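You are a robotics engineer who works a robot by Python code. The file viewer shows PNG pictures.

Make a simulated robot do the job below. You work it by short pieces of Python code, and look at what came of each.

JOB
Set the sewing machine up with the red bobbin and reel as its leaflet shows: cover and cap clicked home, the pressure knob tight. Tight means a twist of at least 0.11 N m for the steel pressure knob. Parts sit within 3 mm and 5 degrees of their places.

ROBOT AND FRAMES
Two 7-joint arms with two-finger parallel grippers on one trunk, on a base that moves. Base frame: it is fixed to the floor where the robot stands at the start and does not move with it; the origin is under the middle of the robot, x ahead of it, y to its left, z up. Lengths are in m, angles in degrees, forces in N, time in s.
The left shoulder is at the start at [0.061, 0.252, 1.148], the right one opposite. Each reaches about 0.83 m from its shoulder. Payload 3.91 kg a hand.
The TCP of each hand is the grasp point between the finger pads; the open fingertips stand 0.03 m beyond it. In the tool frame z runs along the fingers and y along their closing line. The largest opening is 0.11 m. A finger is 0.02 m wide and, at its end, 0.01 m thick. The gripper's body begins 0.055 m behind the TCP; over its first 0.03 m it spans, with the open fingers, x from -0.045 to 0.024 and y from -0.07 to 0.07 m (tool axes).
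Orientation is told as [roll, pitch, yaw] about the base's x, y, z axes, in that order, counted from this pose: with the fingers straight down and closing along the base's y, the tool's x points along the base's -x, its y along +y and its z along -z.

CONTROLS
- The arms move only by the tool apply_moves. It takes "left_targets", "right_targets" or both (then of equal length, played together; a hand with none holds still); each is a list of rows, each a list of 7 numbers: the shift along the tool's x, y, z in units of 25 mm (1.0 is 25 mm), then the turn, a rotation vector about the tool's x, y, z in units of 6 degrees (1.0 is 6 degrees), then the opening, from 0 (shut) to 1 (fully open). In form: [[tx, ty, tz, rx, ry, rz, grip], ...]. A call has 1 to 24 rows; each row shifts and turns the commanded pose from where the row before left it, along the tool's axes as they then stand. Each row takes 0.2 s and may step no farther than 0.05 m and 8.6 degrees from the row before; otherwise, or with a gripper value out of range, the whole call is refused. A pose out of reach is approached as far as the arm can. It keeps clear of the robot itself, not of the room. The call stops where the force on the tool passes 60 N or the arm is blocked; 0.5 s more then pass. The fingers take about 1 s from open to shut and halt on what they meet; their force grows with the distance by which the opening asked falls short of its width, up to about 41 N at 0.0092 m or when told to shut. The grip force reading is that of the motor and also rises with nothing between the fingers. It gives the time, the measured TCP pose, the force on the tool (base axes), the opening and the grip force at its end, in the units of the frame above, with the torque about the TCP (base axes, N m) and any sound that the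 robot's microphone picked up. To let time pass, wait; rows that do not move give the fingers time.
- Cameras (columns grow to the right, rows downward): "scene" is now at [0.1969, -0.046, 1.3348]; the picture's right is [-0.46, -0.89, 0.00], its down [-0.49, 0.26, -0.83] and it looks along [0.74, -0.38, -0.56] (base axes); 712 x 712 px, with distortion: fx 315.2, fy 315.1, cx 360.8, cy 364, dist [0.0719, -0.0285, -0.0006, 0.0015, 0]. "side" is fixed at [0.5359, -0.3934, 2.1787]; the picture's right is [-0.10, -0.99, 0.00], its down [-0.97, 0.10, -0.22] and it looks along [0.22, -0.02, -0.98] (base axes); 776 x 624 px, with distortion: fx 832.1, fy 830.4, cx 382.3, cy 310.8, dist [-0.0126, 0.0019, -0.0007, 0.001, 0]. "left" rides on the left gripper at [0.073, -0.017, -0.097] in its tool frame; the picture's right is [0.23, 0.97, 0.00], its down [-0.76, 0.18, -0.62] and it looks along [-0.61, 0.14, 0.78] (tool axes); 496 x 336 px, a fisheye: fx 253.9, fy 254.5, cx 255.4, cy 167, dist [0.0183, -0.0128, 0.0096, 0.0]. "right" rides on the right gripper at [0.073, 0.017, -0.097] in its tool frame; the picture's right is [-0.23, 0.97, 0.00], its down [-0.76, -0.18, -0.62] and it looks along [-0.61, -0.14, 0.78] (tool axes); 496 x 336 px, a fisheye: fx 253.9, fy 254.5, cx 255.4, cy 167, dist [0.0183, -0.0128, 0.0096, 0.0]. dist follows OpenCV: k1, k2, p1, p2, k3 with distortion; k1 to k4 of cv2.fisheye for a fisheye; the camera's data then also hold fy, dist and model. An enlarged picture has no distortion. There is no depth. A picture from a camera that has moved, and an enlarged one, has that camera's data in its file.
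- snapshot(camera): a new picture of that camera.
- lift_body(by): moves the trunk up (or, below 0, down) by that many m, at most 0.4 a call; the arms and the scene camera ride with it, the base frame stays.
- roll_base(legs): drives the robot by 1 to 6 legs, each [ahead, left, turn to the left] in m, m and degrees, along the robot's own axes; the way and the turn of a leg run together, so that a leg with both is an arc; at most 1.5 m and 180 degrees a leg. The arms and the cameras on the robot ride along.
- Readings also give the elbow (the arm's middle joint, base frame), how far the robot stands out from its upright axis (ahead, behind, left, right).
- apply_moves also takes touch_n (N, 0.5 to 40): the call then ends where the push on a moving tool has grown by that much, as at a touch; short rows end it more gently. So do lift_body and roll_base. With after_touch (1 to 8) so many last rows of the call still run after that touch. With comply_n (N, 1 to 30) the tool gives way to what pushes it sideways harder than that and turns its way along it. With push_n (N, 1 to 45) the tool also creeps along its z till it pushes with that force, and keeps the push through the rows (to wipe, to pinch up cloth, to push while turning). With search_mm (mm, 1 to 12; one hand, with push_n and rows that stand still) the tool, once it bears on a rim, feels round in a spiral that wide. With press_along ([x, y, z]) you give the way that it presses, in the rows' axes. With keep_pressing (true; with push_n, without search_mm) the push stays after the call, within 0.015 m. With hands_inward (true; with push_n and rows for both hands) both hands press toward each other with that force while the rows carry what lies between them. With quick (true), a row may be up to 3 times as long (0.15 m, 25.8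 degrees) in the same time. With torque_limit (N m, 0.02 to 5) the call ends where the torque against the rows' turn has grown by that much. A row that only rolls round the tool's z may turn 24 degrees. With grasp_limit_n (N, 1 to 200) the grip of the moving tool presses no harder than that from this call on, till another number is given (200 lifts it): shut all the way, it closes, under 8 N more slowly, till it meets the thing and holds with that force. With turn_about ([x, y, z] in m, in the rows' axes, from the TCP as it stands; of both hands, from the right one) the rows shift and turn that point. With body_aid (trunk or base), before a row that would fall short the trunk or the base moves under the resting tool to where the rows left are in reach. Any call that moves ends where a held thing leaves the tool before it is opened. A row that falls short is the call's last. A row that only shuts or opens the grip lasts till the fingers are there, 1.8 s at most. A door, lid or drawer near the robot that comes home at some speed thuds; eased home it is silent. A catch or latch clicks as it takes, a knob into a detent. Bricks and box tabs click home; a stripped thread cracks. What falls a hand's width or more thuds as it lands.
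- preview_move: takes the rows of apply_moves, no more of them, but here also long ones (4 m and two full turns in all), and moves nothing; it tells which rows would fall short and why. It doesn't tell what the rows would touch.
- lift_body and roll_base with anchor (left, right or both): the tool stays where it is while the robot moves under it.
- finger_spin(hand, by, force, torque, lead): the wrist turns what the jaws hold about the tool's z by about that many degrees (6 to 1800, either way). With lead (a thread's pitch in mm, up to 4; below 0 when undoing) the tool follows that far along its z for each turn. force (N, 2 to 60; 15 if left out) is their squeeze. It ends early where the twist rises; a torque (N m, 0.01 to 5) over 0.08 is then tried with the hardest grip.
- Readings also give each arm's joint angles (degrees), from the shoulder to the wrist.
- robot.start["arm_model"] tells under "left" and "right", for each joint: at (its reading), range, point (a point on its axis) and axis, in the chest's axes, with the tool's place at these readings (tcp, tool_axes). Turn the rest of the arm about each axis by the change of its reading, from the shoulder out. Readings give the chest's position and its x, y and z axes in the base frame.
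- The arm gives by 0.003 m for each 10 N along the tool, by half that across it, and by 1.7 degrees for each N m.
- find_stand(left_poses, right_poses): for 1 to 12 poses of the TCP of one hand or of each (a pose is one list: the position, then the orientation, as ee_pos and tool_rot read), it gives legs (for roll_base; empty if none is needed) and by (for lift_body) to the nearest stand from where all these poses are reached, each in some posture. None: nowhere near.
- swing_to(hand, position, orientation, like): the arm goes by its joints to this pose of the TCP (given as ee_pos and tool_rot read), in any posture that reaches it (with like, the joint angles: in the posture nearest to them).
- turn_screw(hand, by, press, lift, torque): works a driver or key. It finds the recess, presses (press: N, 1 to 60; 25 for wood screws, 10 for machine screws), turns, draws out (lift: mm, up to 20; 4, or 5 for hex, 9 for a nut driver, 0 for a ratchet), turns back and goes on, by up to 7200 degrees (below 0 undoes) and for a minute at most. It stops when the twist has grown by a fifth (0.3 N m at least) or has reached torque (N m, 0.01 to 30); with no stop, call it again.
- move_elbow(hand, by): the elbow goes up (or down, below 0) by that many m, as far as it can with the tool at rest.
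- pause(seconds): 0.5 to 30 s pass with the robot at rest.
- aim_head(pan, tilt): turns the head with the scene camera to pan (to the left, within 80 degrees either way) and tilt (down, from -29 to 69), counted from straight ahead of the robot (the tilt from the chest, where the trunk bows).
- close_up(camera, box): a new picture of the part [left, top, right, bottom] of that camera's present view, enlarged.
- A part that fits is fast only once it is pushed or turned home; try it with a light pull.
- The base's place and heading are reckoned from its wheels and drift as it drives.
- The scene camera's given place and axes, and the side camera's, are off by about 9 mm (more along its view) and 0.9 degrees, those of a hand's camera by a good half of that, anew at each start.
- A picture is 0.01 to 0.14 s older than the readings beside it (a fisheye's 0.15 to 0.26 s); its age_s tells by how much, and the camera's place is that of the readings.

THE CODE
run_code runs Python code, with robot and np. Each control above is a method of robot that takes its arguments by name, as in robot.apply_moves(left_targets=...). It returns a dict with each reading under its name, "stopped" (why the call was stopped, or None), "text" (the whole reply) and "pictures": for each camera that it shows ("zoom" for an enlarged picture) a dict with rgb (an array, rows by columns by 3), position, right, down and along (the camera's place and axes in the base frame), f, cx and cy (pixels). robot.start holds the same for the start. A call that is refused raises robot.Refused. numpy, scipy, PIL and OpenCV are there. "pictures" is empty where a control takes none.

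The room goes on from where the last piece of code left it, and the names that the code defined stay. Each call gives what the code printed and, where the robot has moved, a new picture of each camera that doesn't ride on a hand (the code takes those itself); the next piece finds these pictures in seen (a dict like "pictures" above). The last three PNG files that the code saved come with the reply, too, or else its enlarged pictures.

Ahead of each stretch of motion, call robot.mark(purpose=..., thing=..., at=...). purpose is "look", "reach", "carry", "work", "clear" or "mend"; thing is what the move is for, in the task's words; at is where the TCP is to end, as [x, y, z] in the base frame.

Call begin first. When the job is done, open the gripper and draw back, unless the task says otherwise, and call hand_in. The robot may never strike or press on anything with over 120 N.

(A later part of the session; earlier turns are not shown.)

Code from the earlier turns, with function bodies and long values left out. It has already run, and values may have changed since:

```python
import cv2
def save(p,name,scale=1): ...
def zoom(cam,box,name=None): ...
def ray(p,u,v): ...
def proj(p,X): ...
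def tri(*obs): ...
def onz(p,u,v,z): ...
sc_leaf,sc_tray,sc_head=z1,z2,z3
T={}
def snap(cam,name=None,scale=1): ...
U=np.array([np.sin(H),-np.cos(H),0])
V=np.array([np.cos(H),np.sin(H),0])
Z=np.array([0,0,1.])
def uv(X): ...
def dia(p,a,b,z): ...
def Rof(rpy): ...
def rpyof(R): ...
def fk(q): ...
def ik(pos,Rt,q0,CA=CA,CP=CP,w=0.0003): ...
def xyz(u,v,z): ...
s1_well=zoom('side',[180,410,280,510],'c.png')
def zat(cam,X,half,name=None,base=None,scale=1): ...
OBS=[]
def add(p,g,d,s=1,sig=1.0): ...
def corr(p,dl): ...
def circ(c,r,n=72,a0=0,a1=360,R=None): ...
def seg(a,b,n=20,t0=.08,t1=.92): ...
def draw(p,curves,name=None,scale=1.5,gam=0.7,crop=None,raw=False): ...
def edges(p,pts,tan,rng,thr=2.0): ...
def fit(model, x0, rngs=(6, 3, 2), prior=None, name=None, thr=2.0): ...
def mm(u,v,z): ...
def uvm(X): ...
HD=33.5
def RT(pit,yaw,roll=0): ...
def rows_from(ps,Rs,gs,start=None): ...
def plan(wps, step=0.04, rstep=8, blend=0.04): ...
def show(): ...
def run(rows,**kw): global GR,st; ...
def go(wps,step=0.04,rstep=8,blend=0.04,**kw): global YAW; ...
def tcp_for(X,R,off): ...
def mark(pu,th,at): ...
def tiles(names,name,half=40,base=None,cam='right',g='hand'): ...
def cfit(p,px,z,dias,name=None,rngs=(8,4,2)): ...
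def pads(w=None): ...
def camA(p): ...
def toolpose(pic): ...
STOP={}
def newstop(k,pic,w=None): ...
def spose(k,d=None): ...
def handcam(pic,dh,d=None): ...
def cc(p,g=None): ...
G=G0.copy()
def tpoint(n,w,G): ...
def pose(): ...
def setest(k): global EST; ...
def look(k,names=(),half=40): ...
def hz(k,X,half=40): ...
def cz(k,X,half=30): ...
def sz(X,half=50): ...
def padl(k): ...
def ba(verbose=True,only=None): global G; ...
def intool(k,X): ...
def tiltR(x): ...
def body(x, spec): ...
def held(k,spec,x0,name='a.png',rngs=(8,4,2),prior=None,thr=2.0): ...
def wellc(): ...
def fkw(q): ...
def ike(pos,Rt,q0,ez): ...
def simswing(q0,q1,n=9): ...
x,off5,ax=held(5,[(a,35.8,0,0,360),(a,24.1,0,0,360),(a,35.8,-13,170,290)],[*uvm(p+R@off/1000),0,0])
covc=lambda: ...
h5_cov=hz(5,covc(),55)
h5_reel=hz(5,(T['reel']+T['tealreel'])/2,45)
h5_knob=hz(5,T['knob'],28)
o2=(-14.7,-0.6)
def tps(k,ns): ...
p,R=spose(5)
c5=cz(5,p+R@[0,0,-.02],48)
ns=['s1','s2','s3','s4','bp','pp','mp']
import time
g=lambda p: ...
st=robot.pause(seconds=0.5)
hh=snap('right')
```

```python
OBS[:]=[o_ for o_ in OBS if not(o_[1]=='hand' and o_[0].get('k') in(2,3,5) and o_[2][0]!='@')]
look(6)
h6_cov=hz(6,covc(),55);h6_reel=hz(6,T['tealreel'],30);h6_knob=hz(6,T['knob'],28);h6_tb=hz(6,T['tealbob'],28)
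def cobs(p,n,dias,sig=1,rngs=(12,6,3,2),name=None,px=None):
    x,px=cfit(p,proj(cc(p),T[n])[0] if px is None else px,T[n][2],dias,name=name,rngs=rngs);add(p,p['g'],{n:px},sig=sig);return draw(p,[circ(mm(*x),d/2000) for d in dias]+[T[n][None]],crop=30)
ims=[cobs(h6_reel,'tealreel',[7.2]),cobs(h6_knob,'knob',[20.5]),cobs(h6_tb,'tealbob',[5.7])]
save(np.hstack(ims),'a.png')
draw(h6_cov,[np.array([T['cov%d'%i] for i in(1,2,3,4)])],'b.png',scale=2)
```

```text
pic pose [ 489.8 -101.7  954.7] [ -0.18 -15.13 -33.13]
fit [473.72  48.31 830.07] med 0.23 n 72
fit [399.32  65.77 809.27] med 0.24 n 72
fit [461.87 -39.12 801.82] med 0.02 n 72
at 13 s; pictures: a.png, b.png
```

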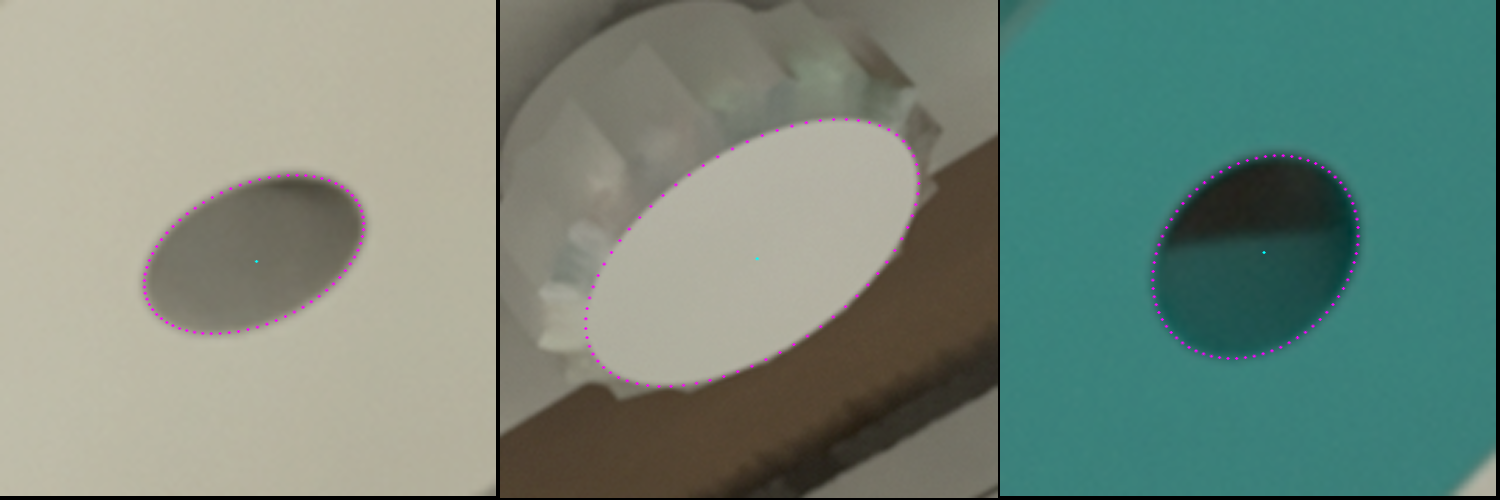

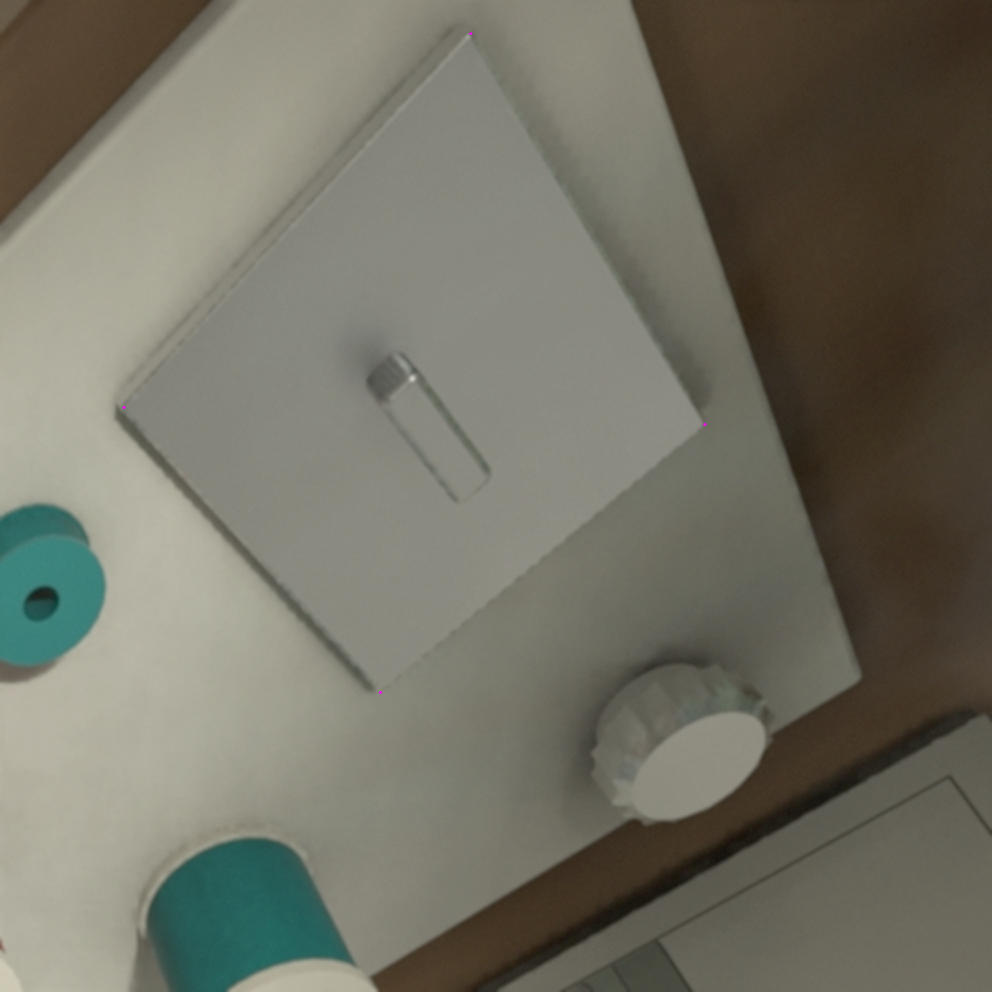

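```python
add(h6_cov,'hand',dict(cov2=(121,408),cov3=(469,36),cov4=(705,424),cov1=(379,694)),2,1)
ba(False,only=['w_fl','w_br','bob'])
setest(6)
hv=tcp_for(wellc()+[0,0,.013+.012],RT(*o2),off5)-V*.002
go([(mm(150,-80,925),(-15,-8),0),(hv+[0,0,.03]-V*.012,o2,0),(hv,o2,0)],blend=.06)
def rest(k):
    global st
    st=robot.pause(seconds=0.5);print('F',st['right_mean force'],'w',st['right_grip_width'],'read',uvm(st['right_ee_pos']).round(1));return look(k)
print(uvm(hv));rest(7)
def wellrect(): return [seg(T[a],T[b]) for a,b in(('w_bl','w_br'),('w_br','w_fr'),('w_fr','w_fl'),('w_fl','w_bl'))]
ringc=lambda:wellc()-[0,0,.016]
h7=hz(7,wellc(),85);c7=cz(7,wellc()+[0,0,.04],75)
save(np.hstack([draw(h7,wellrect()+[circ(ringc(),.0226)],scale=1.5),draw(c7,wellrect()+[circ(ringc(),.0226)],scale=744/712)]),'a.png')
```

```text
rms 0.5919505586614152
stop 4 [ 0. -0.  0. -0.  0.  0. 35.] [609.2  39.1 828.2] [ -0.08 -14.78 -40.13]
stop 5 [ 0.14  0.05  0.09 -0.02 -0.01  0.01 34.89] [ 489.7 -101.6  955.1] [ -0.2  -15.23 -33.13]
stop 6 [ 0.46 -0.02 -0.06 -0.01 -0.04 -0.03 35.  ] [ 490.1 -101.3  954.6] [ -0.19 -15.17 -33.16]
w_fl [-29.4 -35.8 814.7] [0.9 1.3 1.3]
w_br [ 47.   19.  814.7] [0.9 1.2 1.3]
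bob [585.1 -33.2 798.7] [1.1 0.8 1.2]
t 16.9 stop None | tcp [  6.3 -20.3 866. ] tip [  6.1 -12.9 836.9] rpy [  0.4 -14.4  -0.6] F [0.4, -0.4, -0.6] Tq [-0.01, 0.02, -0.01] w 0.035 19.5 
 q [89.3, 24.3, -77.0, 108.8, -126.6, 95.8, -101.3] elbow [ 0.3  -0.15  1.01] {"right joints allow a turn about the tool's z of": [290.0, -80.0]}
[  8.7614 -17.1426 866.1992]
F [-0.08, 0.12, 0.15] w 0.035 read [  6.1 -20.4 866.4]
pic pose [  5.8 -18.  866.5] [  0.27 -14.54  -0.44]
at 17 s; pictures: scene, side, a.png
```

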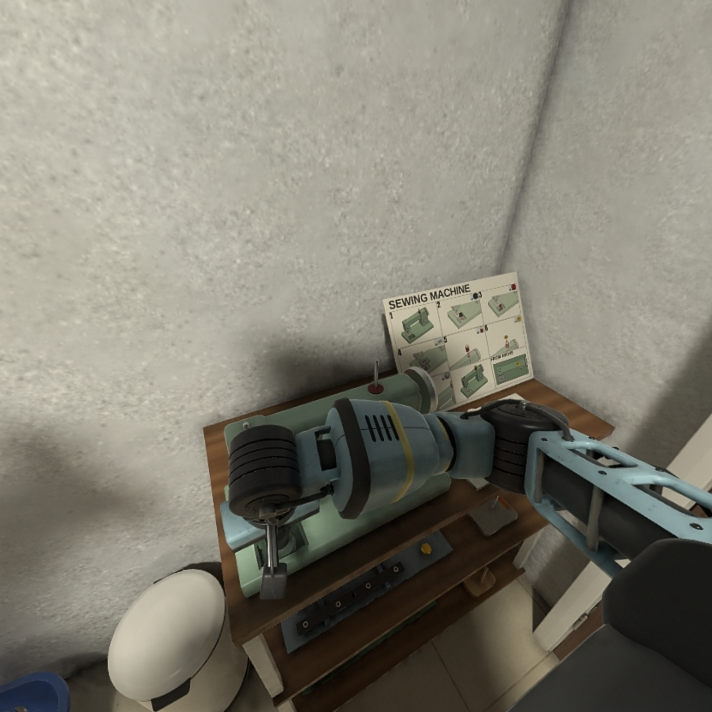

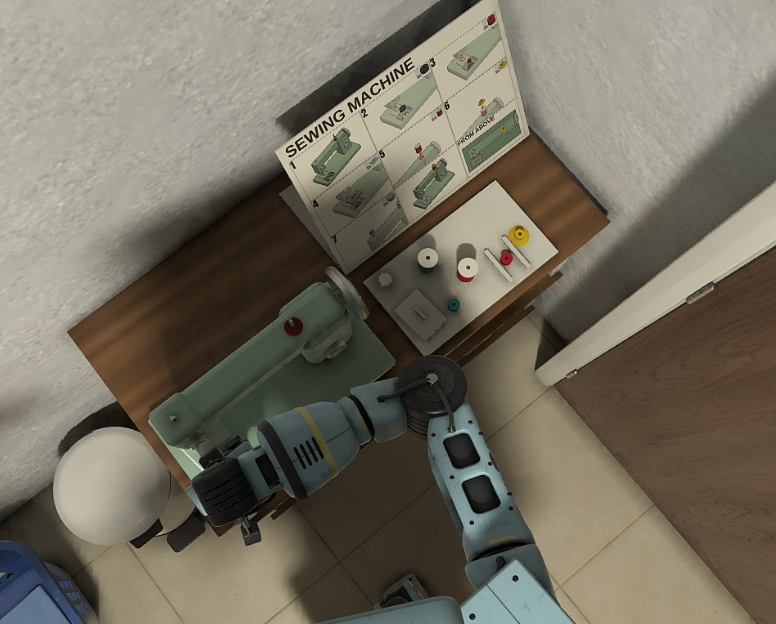

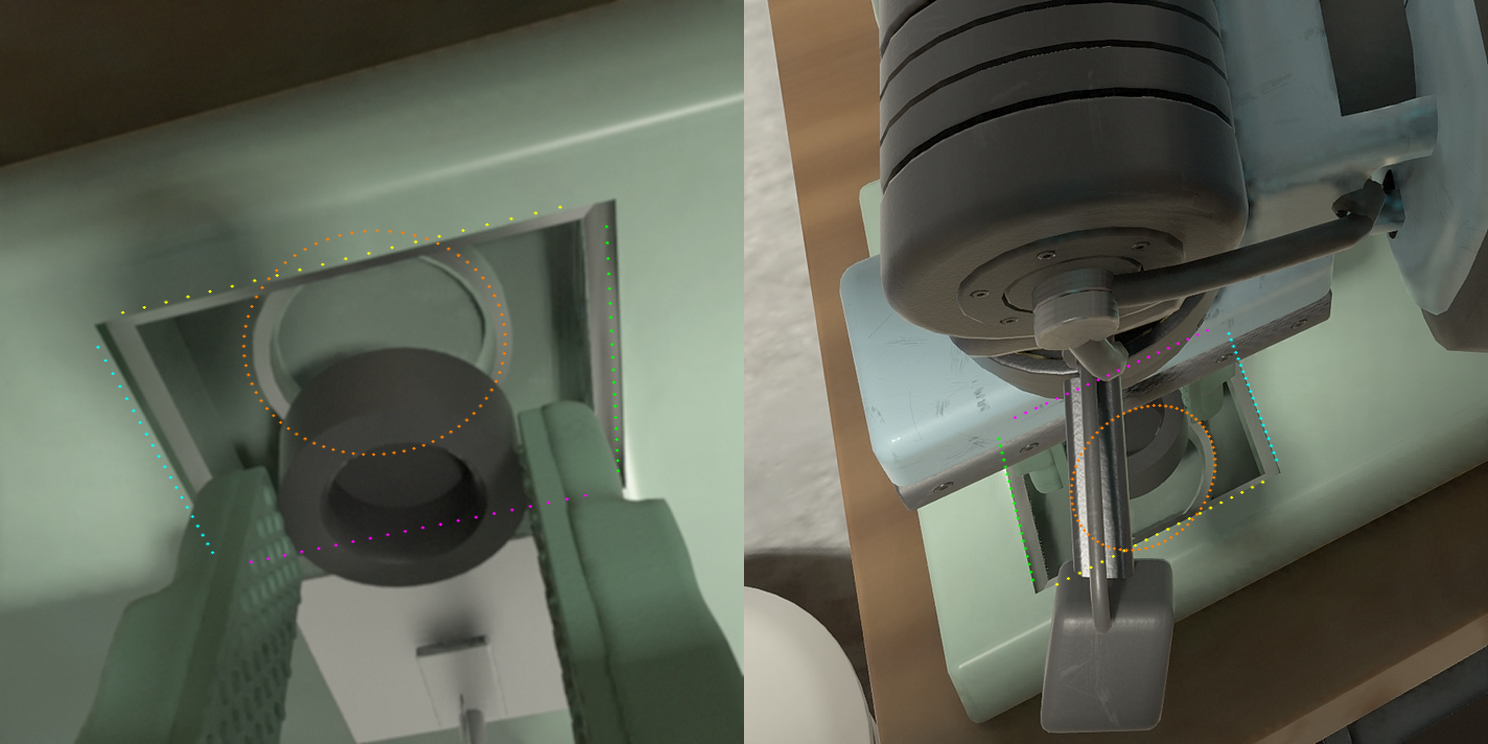

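```python
h7a=hz(7,T['w_fr'],28);h7b=hz(7,T['w_fl'],28)
save(np.hstack([draw(h7a,[T['w_fr'][None]],scale=1.5),draw(h7b,[T['w_fl'][None]],scale=1.5)]),'a.png')
c7b=cz(7,wellc()+[0,0,.01],48);ns=['s1','s2','s3','s4','bp','bm']
draw(c7b,[tps(7,ns),np.array([T['w_fr'],T['w_fl']])],'b.png',1.5);print(dict(zip(ns,(proj(cc(c7b),tps(7,ns))*1.5).round())))
p,R=spose(7);h7c=hz(7,p+R@off5/1000,60)
x,off7,ax=held(7,[(h7c,35.8,0,0,360),(h7c,24.1,0,0,360),(h7c,35.8,-13,210,330)],[*uvm(p+R@off5/1000),0,0],name='c.png')
```

```text
{'s1': array([ 97., 670.]), 's2': array([289., 581.]), 's3': array([727., 378.]), 's4': array([895., 301.]), 'bp': array([ 17., 723.]), 'bm': array([964., 283.])}
fit [  5.62 -11.5  840.15  -0.3    0.41] med 0.33 n 137
in tool [ 0.33  0.07 27.13] level at pitch -14.84 roll -0.16
at 17 s; pictures: a.png, b.png, c.png
```

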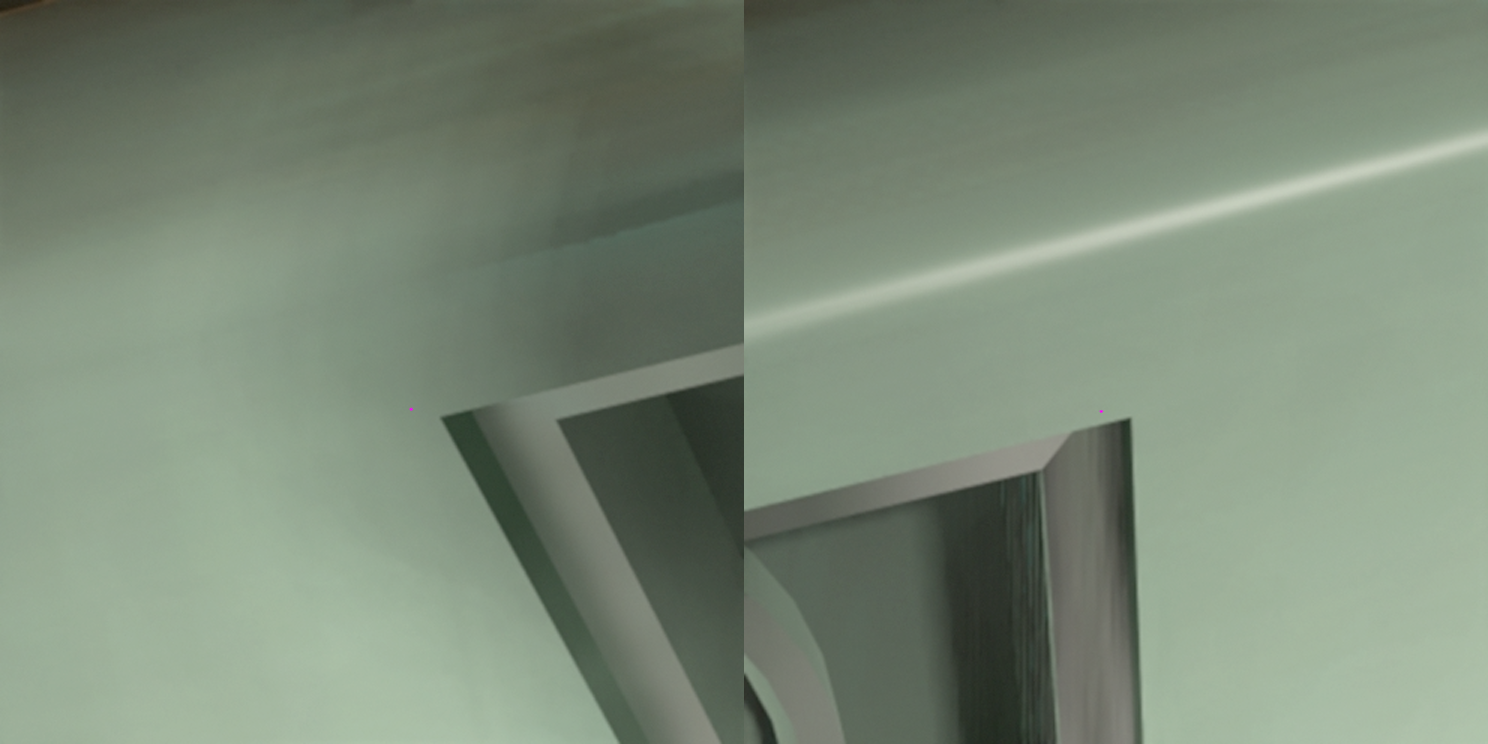

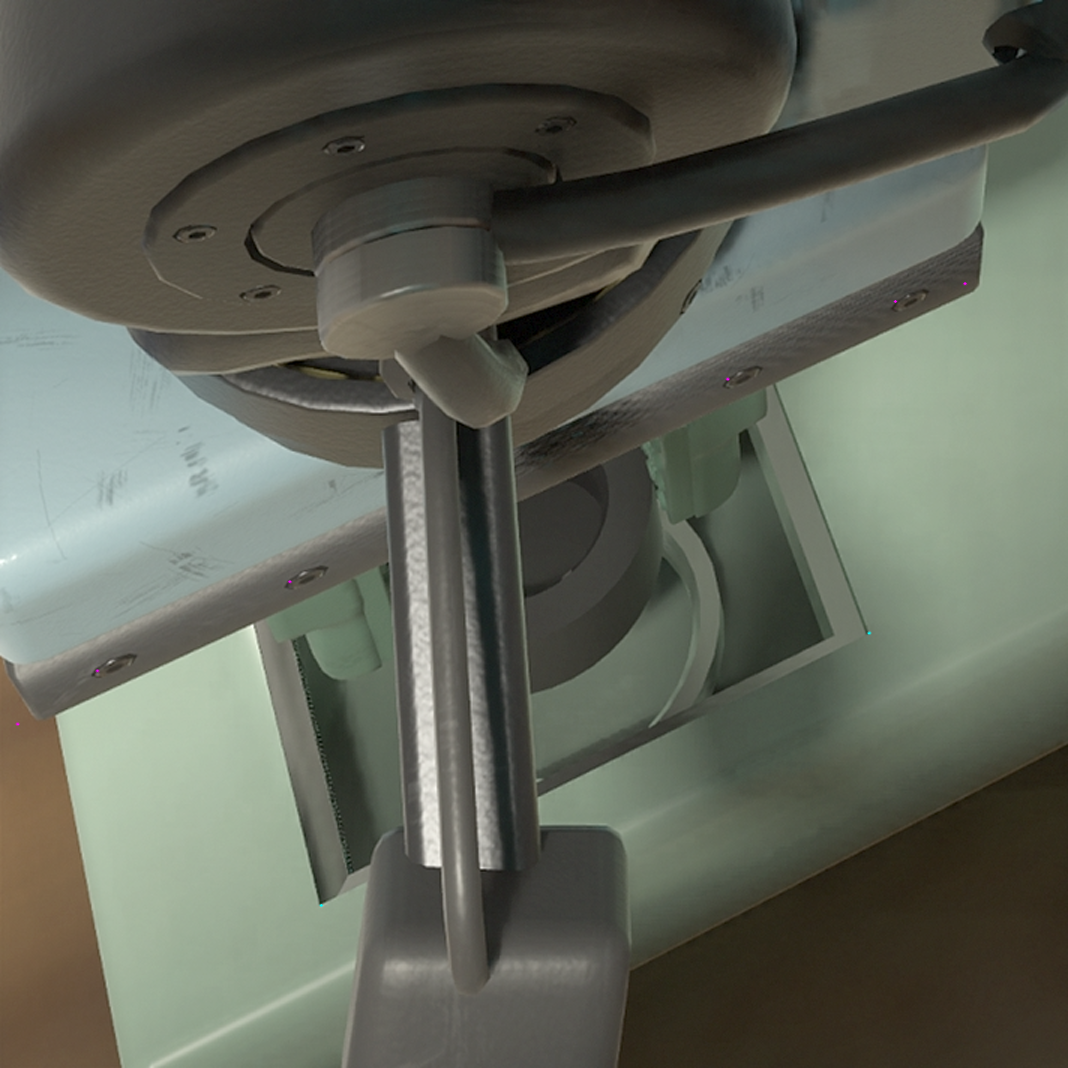

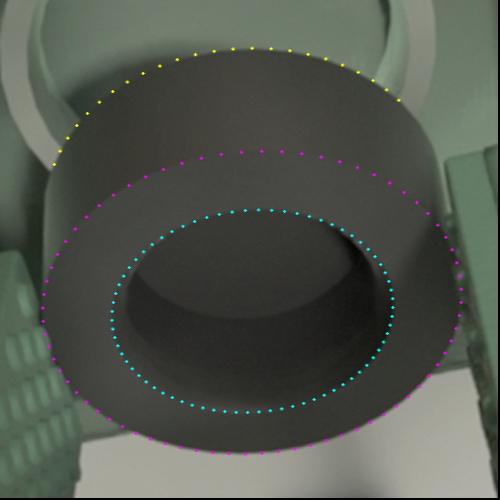

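```python
add(h7a,'hand',dict(w_fr=(440,417)),1.5,1);add(h7b,'hand',dict(w_fl=(1131.5-744,418)),1.5,1)
add(c7b,'sc1',{'@7:s1':(115,666),'@7:s2':(307,577),'@7:s3':(742,377),'@7:s4':(910,300),'w_fr':(869.5,632.5),'w_fl':(320.5,904.5),'@7:pp':(381,666),'@7:mp':(671,523)},1.5,1)
add(h7,'hand',{'@7:pp':(518,411),'@7:mp':(264,466)},1.5,1)
ba(only=['w_fl','w_fr','w_br','w_bl','bob'])
p,R=spose(7)
x,off7,ax=held(7,[(h7c,35.8,0,0,360),(h7c,24.1,0,0,360),(h7c,35.8,-13,210,330),(c7b,35.8,-13,275,340),(c7b,24.1,0,280,400),(c7b,35.8,0,280,350)],[*uvm(p+R@off5/1000),0,0],name='a.png')
rg=fit(lambda x:[(p,circ(mm(*x[:3]),d/2000,20,a0,a1)) for p,a0,a1 in((h7,-35,35),(h7,175,225),(c7b,-50,15)) for d in(45.2,39.6)]+[(p,circ(mm(*x[:3]),d/2000,40,a0,a1)) for p,a0,a1 in((s1_well,0,360),(sc_head,-50,190)) for d in(45.2,39.6)],uvm(ringc()),rngs=(3,2),name='b.png')
print(uvm(ringc()))
```

```text
rms 1.088130432134515
big sc1 None @7:pp [13.3 -8.5]
stop 5 [ 0.16  0.07  0.05 -0.03 -0.02  0.01 34.86] [ 489.7 -101.6  955.1] [ -0.21 -15.23 -33.13]
stop 6 [ 0.42  0.1   0.04  0.   -0.04 -0.04 35.  ] [ 489.9 -101.3  954.7] [ -0.18 -15.17 -33.17]
stop 7 [ 0.16 -0.63 -0.55  0.09  0.15  0.02 35.73] [  6.4 -18.2 865.9] [  0.42 -14.46  -0.46]
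side [ 1.75 -4.1   1.29 -0.24  0.32  0.37] [2.23 3.12 2.21 0.13 0.09 0.07]
sc0 [ 7.76  6.51  8.58 -0.16  0.84  0.21] [1.06 0.9  1.41 0.06 0.06 0.06]
sc1 [ 6.28  7.95  6.59 -0.17  0.69  0.1 ] [0.77 0.79 0.93 0.07 0.06 0.05]
hand [-0.65  0.96  5.79  0.07 -0.4  -0.3 ] [0.15 0.21 0.3  0.09 0.06 0.04]
G [  0.8    9.74  23.45  46.    25.25 -64.04  22.41  55.56 -55.16]
w_fl [-30.4 -35.5 814.4] [0.7 0.8 0.8]
w_fr [ 45.6 -36.4 814.3] [0.6 0.6 0.8]
w_br [ 46.3  19.4 814.4] [0.7 0.7 0.8]
w_bl [-29.8  20.2 814.4] [0.7 0.8 0.8]
bob [585.1 -33.2 798.7] [0.9 0.7 0.9]
fit [  6.23 -11.79 839.65  -0.31   0.9 ] med 0.4 n 182
in tool [ 0.35  0.   27.06] level at pitch -14.77 roll -0.50
fit [  7.8   -7.91 798.47] med 0.33 n 247
[  7.9071  -8.057  798.3555]
at 17 s; pictures: a.png, b.png
```

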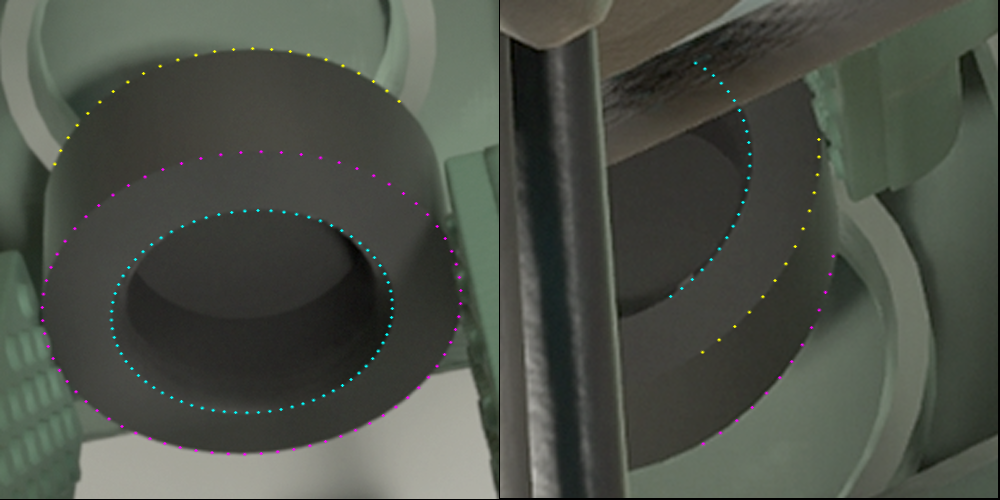

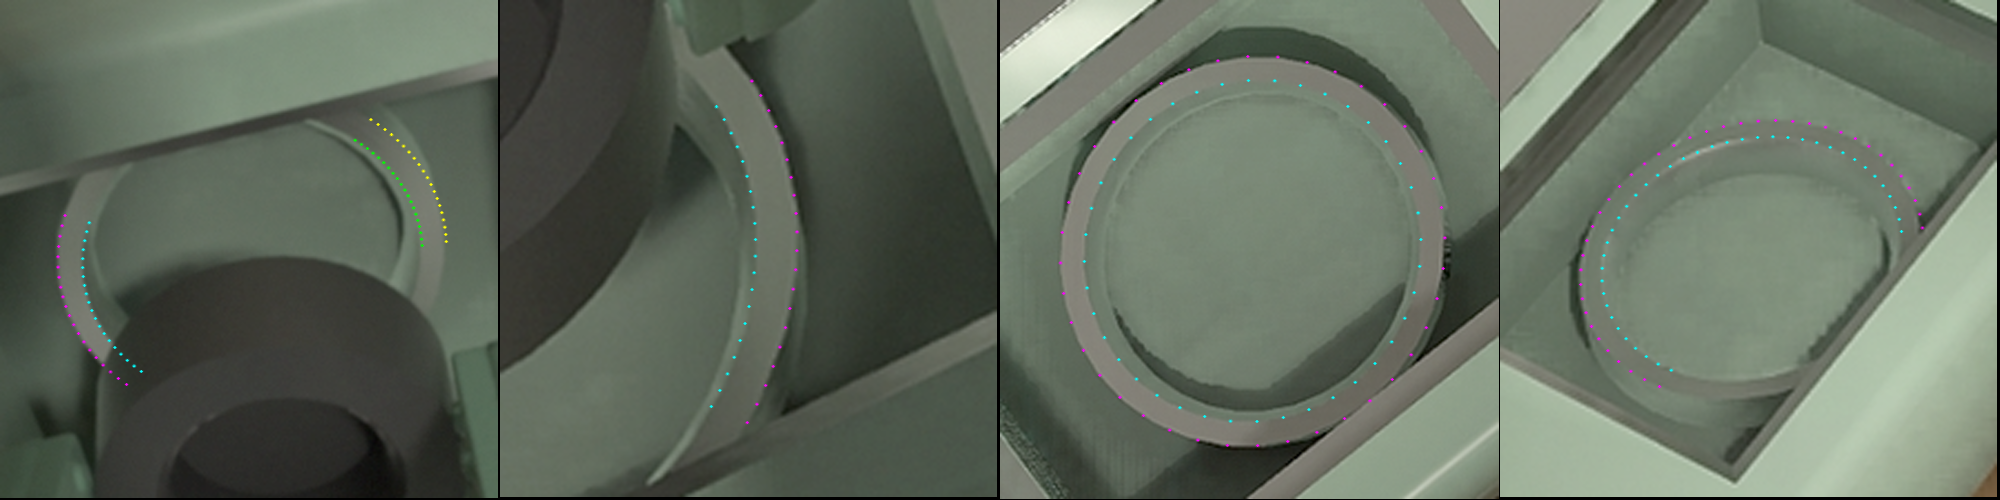

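```python
OBS[:]=[o_ for o_ in OBS if not(o_[1]=='sc1' and o_[2] in('@7:pp','@3:pp','@3:mp'))]
setest(7);o2=(-14.7,-0.6)
tg=tcp_for(ringc()+[0,0,.013+.002],RT(*o2),off7);print(uvm(tg))
go([(tg+[0,0,.012],o2,0),(tg,o2,0)],step=.01,blend=.008,touch_n=4)
rest(8)
def locate(k,pics,name='b.png',rngs=(12,6,3,2),ringtoo=True):
    # shift (mm) of the well as this stop's hand pictures see it; put into the stop's pose
    def model(x):
        d=(x[0]*U+x[1]*V+x[2]*Z)/1000;L=[]
        for p in pics:
            L+=[(p,seg(T['w_fr'],T['w_fl'],40,.02,.98)+d),(p,seg(T['w_fr'],T['w_br'],20,.02,.3)+d),(p,seg(T['w_fl'],T['w_bl'],20,.02,.3)+d)]
        return L
    x=fit(model,[0,0,0],rngs=rngs,name=name);STOP[k]['d'][:3]-=x[0]*U+x[1]*V+x[2]*Z;print('tool',uvm(spose(k)[0]))
locate(8,[hz(8,T['w_fr']+V*.006-U*.008,35),hz(8,T['w_fl']+V*.006+U*.008,35)])
p,R=spose(8);print('case - ring',uvm(p+R@off7/1000)-uvm(ringc()))
a=hz(8,wellc(),95);b=cz(8,wellc(),45)
save(np.hstack([draw(a,wellrect()+[circ(ringc(),.0226)],scale=1.5),draw(b,wellrect()+[circ(ringc(),.0226),tps(8,['s1','s2','s3','s4']),circ(p+R@off7/1000,.018)],scale=744/712)]),'a.png')
```

```text
[  7.842  -14.5877 839.6215]
t 19.2 stop stopped in row 4 (right hand): the held thing left the tool; the commanded pose is now the measured one | tcp [  8.  -14.5 841.3] tip [  8.2  -6.9 812.3] rpy [ -0.3 -14.7  -0.6] F [0.9, 0.3, 0.5] Tq [0.02, 0.03, 0.0] w 0.0191 0.1 
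 q [87.7, 24.1, -79.0, 106.3, -129.2, 93.2, -102.1] elbow [ 0.3  -0.15  1.01] {"right joints allow a turn about the tool's z of": [300.0, -80.0], 'stopped in row 4 (right hand)': 'the held thing left the tool; the commanded pose is now the measured one'}
F [0.01, -0.15, -0.26] w 0.004 read [  8.  -14.5 841.3]
pic pose [  7.8 -12.8 840.7] [ -0.4  -14.59  -0.36]
numpy/_core/fromnumeric.py:3860: RuntimeWarning: Mean of empty slice.
  return _methods._mean(a, axis=axis, dtype=dtype,
numpy/_core/_methods.py:144: RuntimeWarning: invalid value encountered in scalar divide
  ret = ret.dtype.type(ret / rcount)
fit [-0.38 34.46  1.21] med nan n 0
tool [  8.1616 -47.2277 839.455 ]
case - ring [  0.4793 -32.6933  14.8211]
at 20 s; pictures: scene, side, b.png, a.png
```

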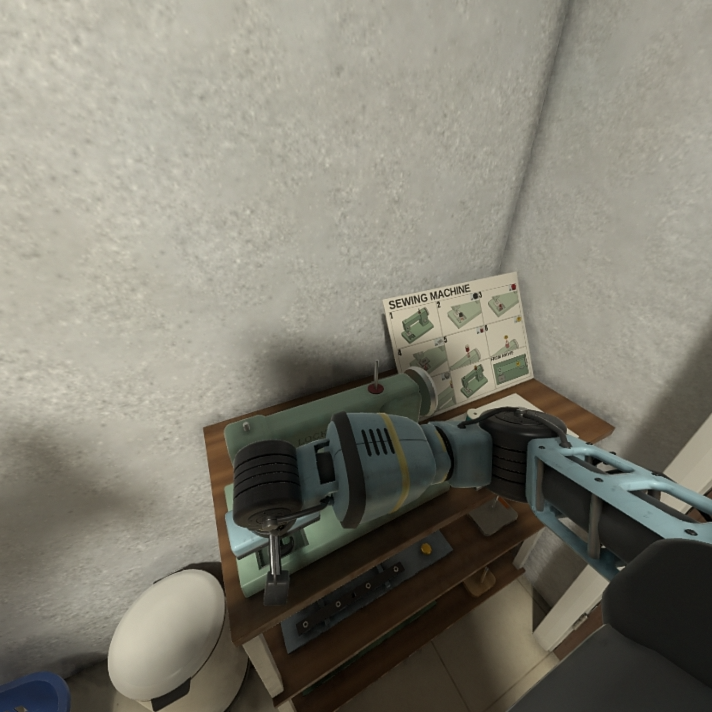

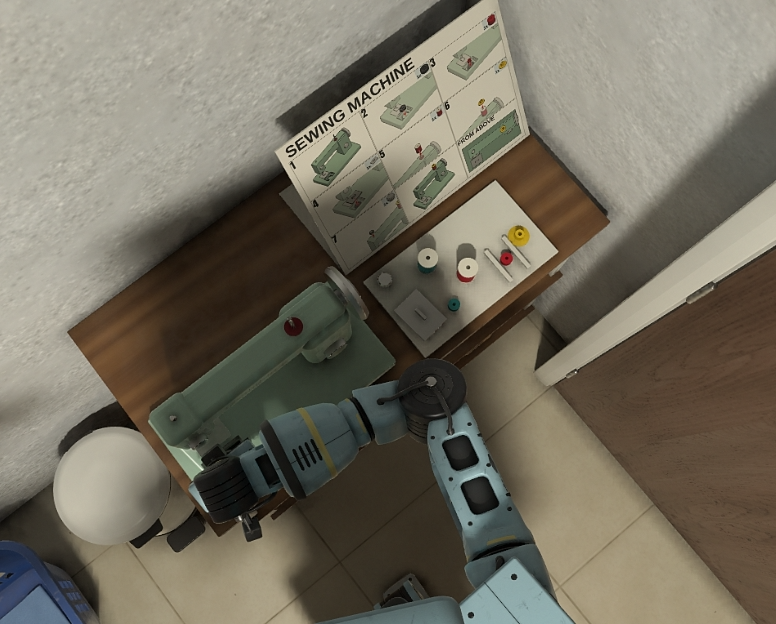

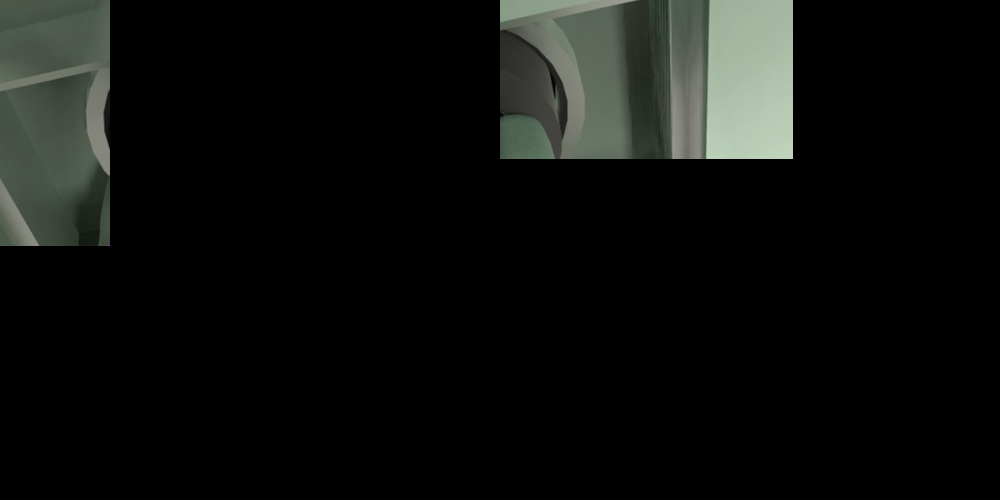

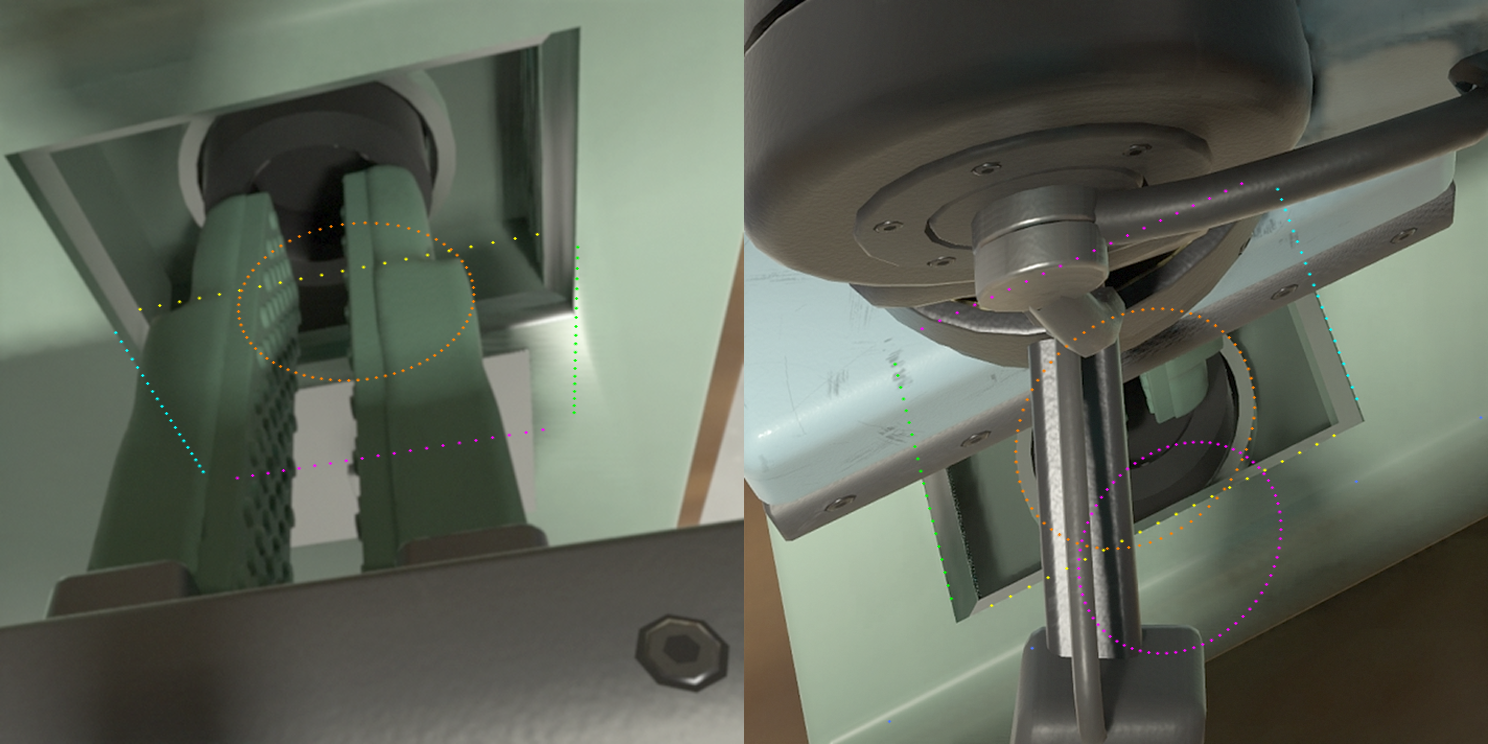

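```python
print(st['text'])
STOP[8]['d'][:]=0
h8=a;c8=b
add(h8,'hand',dict(w_fr=(4,154),w_fl=(581,27),w_bl=(574,317),np_fl=(529,349)),1.5,1)
add(c8,'sc1',{'@8:s1':(840-744,503),'@8:s2':(976-744,439),'@8:s3':(1284-744,292),'@8:s4':(1404-744,235),'w_fr':(1364.5-744,420),'w_fl':(957-744,622)},744/712,1)
ba(False,only=['w_fl'])
a=hz(8,ringc()+[0,0,.004],50);b=cz(8,ringc(),30)
x,_,_=held(8,[(a,35.8,0,220,320),(a,24.1,0,235,310),(a,35.8,0,80,100),(a,24.1,0,75,105),(b,35.8,0,260,360),(b,24.1,0,260,310)],[*uvm(ringc()+[0,0,.007]),0,0],name='b.png',rngs=(4,3,2),thr=.7)
print(uvm(ringc()+[0,0,.007]))
save(np.hstack([draw(p_,[circ(ringc(),.0226),circ(ringc()+[0,0,.007],.018),circ(ringc()+[0,0,.007],.012)],scale=s_,gam=.5) for p_,s_ in((a,1.5),(b,744/712))]),'a.png')
```

```text
time_s: 19.8
left_ee_pos: [0.2579, 0.0803, 1.2284]
left_tool_rot: [0.0, -0.1, 33.5]
left_force: [0.5, 0.0, -0.4]
left_mean force: [-0.13, 0.24, 0.18]
left_ft_torque: [0.0, 0.01, -0.01]
left_grip_width: 0.11
left_gripper_force: 0.1
left_joint angles: [20.6, 121.5, 41.1, 117.5, -45.4, 101.3, -134.6]
left_elbow: [-0.0367, 0.12, 1.3356]
right_ee_pos: [0.6059, -0.1648, 0.8413]
right_tool_rot: [-0.3, -14.7, 32.9]
right_force: [-0.6, 0.3, 1.4]
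right_mean force: [0.01, -0.15, -0.26]
right_ft_torque: [0.0, 0.01, -0.01]
right_grip_width: 0.004
right_gripper_force: 0.0
right_joint angles: [87.7, 24.1, -79.0, 106.4, -129.2, 93.1, -102.1]
right_elbow: [0.6544, -0.4864, 1.0075]
trunk travel left (down, up): [-0.411, 0.103]
robot x, y, heading: [0.1713, -0.3732, 33.4]
stands out: [0.508, 0.286, 0.606, 0.424]
chest position: [0.2065, -0.3511, 1.1568]
chest axes: [[0.7515, 0.4978, -0.4329], [-0.5523, 0.8337, 0.0], [0.3609, 0.2391, 0.9014]]
head pan, tilt: [-27.6, 33.9]
rms 0.5620930648712351
stop 6 [ 0.56  0.37  0.08  0.01 -0.04 -0.03 35.  ] [ 489.8 -101.   954.8] [ -0.17 -15.17 -33.16]
stop 7 [-0.02 -0.48 -0.27  0.1   0.15  0.01 35.22] [  6.2 -18.3 866.2] [  0.43 -14.47  -0.48]
stop 8 [-0.58 -0.79 -0.53 -0.01 -0.05 -0.06  4.  ] [  8.1 -13.7 840.1] [ -0.44 -14.62  -0.41]
w_fl [-30.7 -35.6 814.7] [0.6 0.6 0.6]
fit [  7.86  -8.79 806.75   0.37  -0.68] med 0.24 n 80
in tool [ 3.69  0.55 33.54] level at pitch -14.25 roll 0.26
[  7.5681  -8.1764 805.7284]
at 20 s; pictures: b.png, a.png
```

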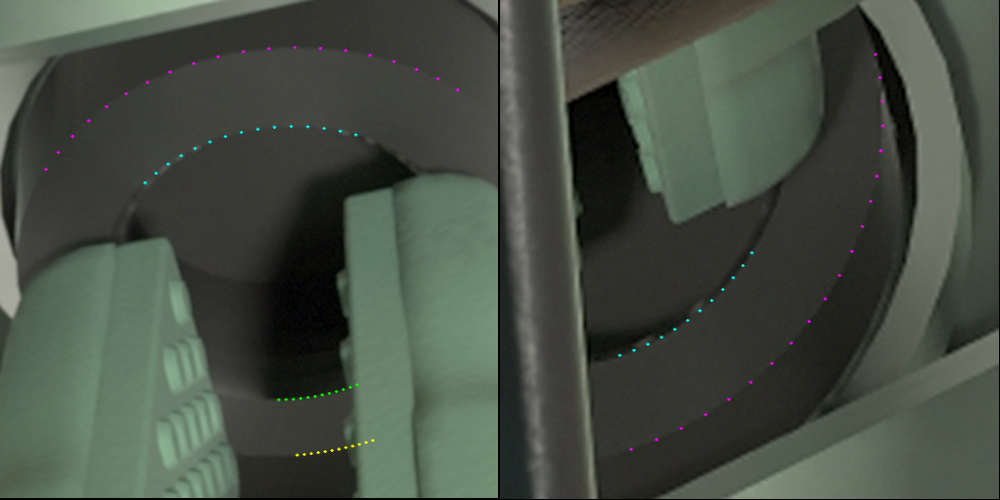

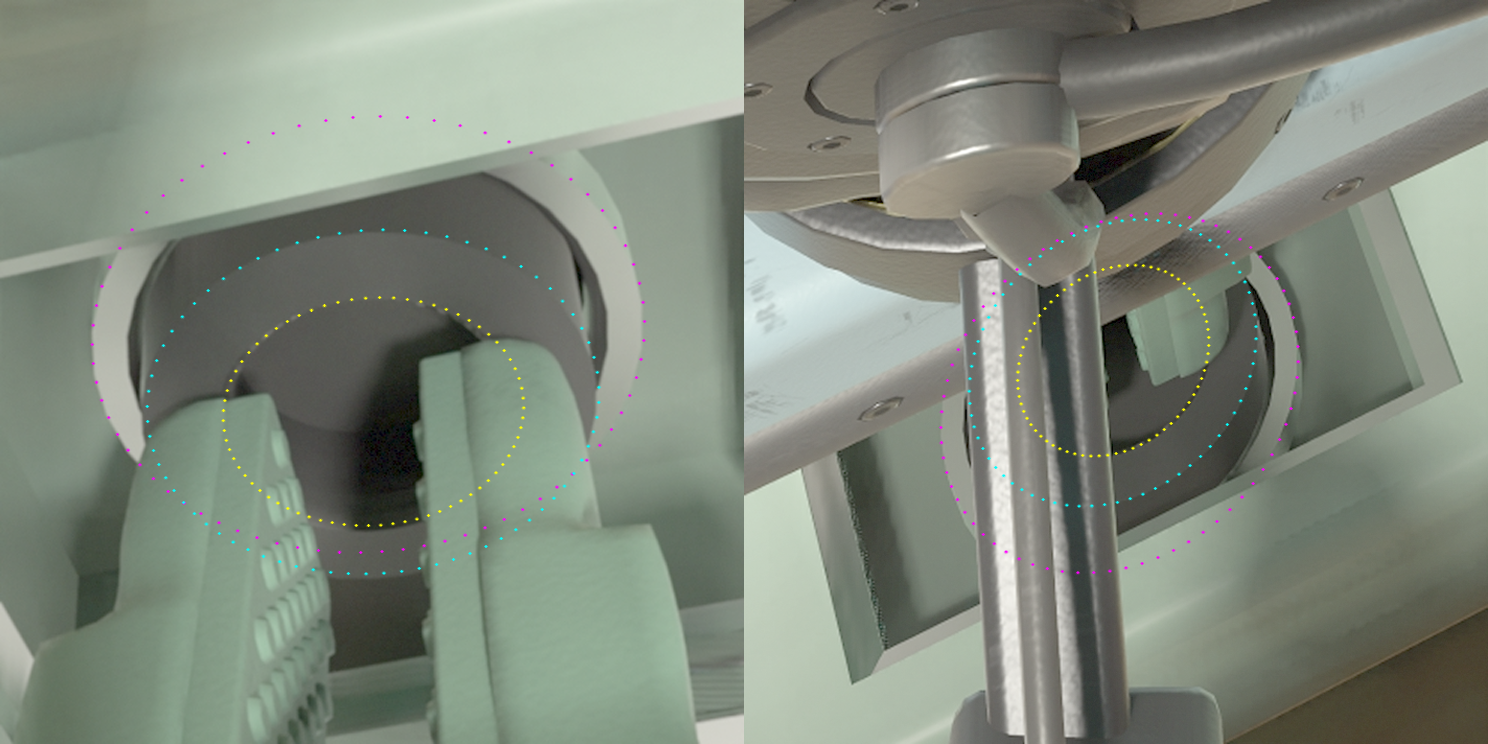

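```python
setest(8);p,R=pose();GR=0.004
ob=(-15,-89.5);gb=tcp_for(T['bob']-[0,0,.0052],RT(*ob),[3,0,30]);hb=gb+[0,0,.028]
wp=[(p+[0,0,.035],o2,.02),(p+[0,0,.07]-V*.03,o2,.038),(mm(150,-90,920),(-15,-15),.038),(mm(420,-90,920),(-15,-68),.038),(hb+[0,0,.05],ob,.038),(hb,ob,.038)]
rows,X=plan(wp,blend=.05);print(len(rows),robot.preview_move(right_targets=rows[:24])['text'])
mark('reach','red bobbin',gb)
go(wp,blend=.05);print(uvm(hb));rest(9)
a=hz(9,T['bob']+[0,0,.008],70);b=cz(9,T['bob']+[0,0,.03],40)
save(np.hstack([draw(a,padl(9)+[circ(T['bob'],.0103)],scale=1.5),draw(b,padl(9)+[circ(T['bob'],.0103),tps(9,['s1','s2','s3','s4'])],scale=744/712)]),'a.png')
```

```text
19 every row is in reach
t 24.1 stop None | tcp [579.9 -33.9 851.1] tip [587.5 -33.7 822.1] rpy [  0.2 -14.8 -89.6] F [-0.2, 0.9, 0.5] Tq [0.01, 0.04, -0.02] w 0.0372 0.0 
 q [78.2, 75.6, -62.5, 78.5, -111.8, 79.9, -86.4] elbow [ 0.51 -0.34  1.09] {"right joints allow a turn about the tool's z of": [260.0, -80.0]}
[580.0319 -32.7104 851.2038]
F [-0.16, 0.01, 0.09] w 0.0372 read [579.7 -33.6 851.2]
pic pose [579.9 -34.3 851.8] [  0.14 -14.66 -89.58]
at 25 s; pictures: scene, side, a.png
```

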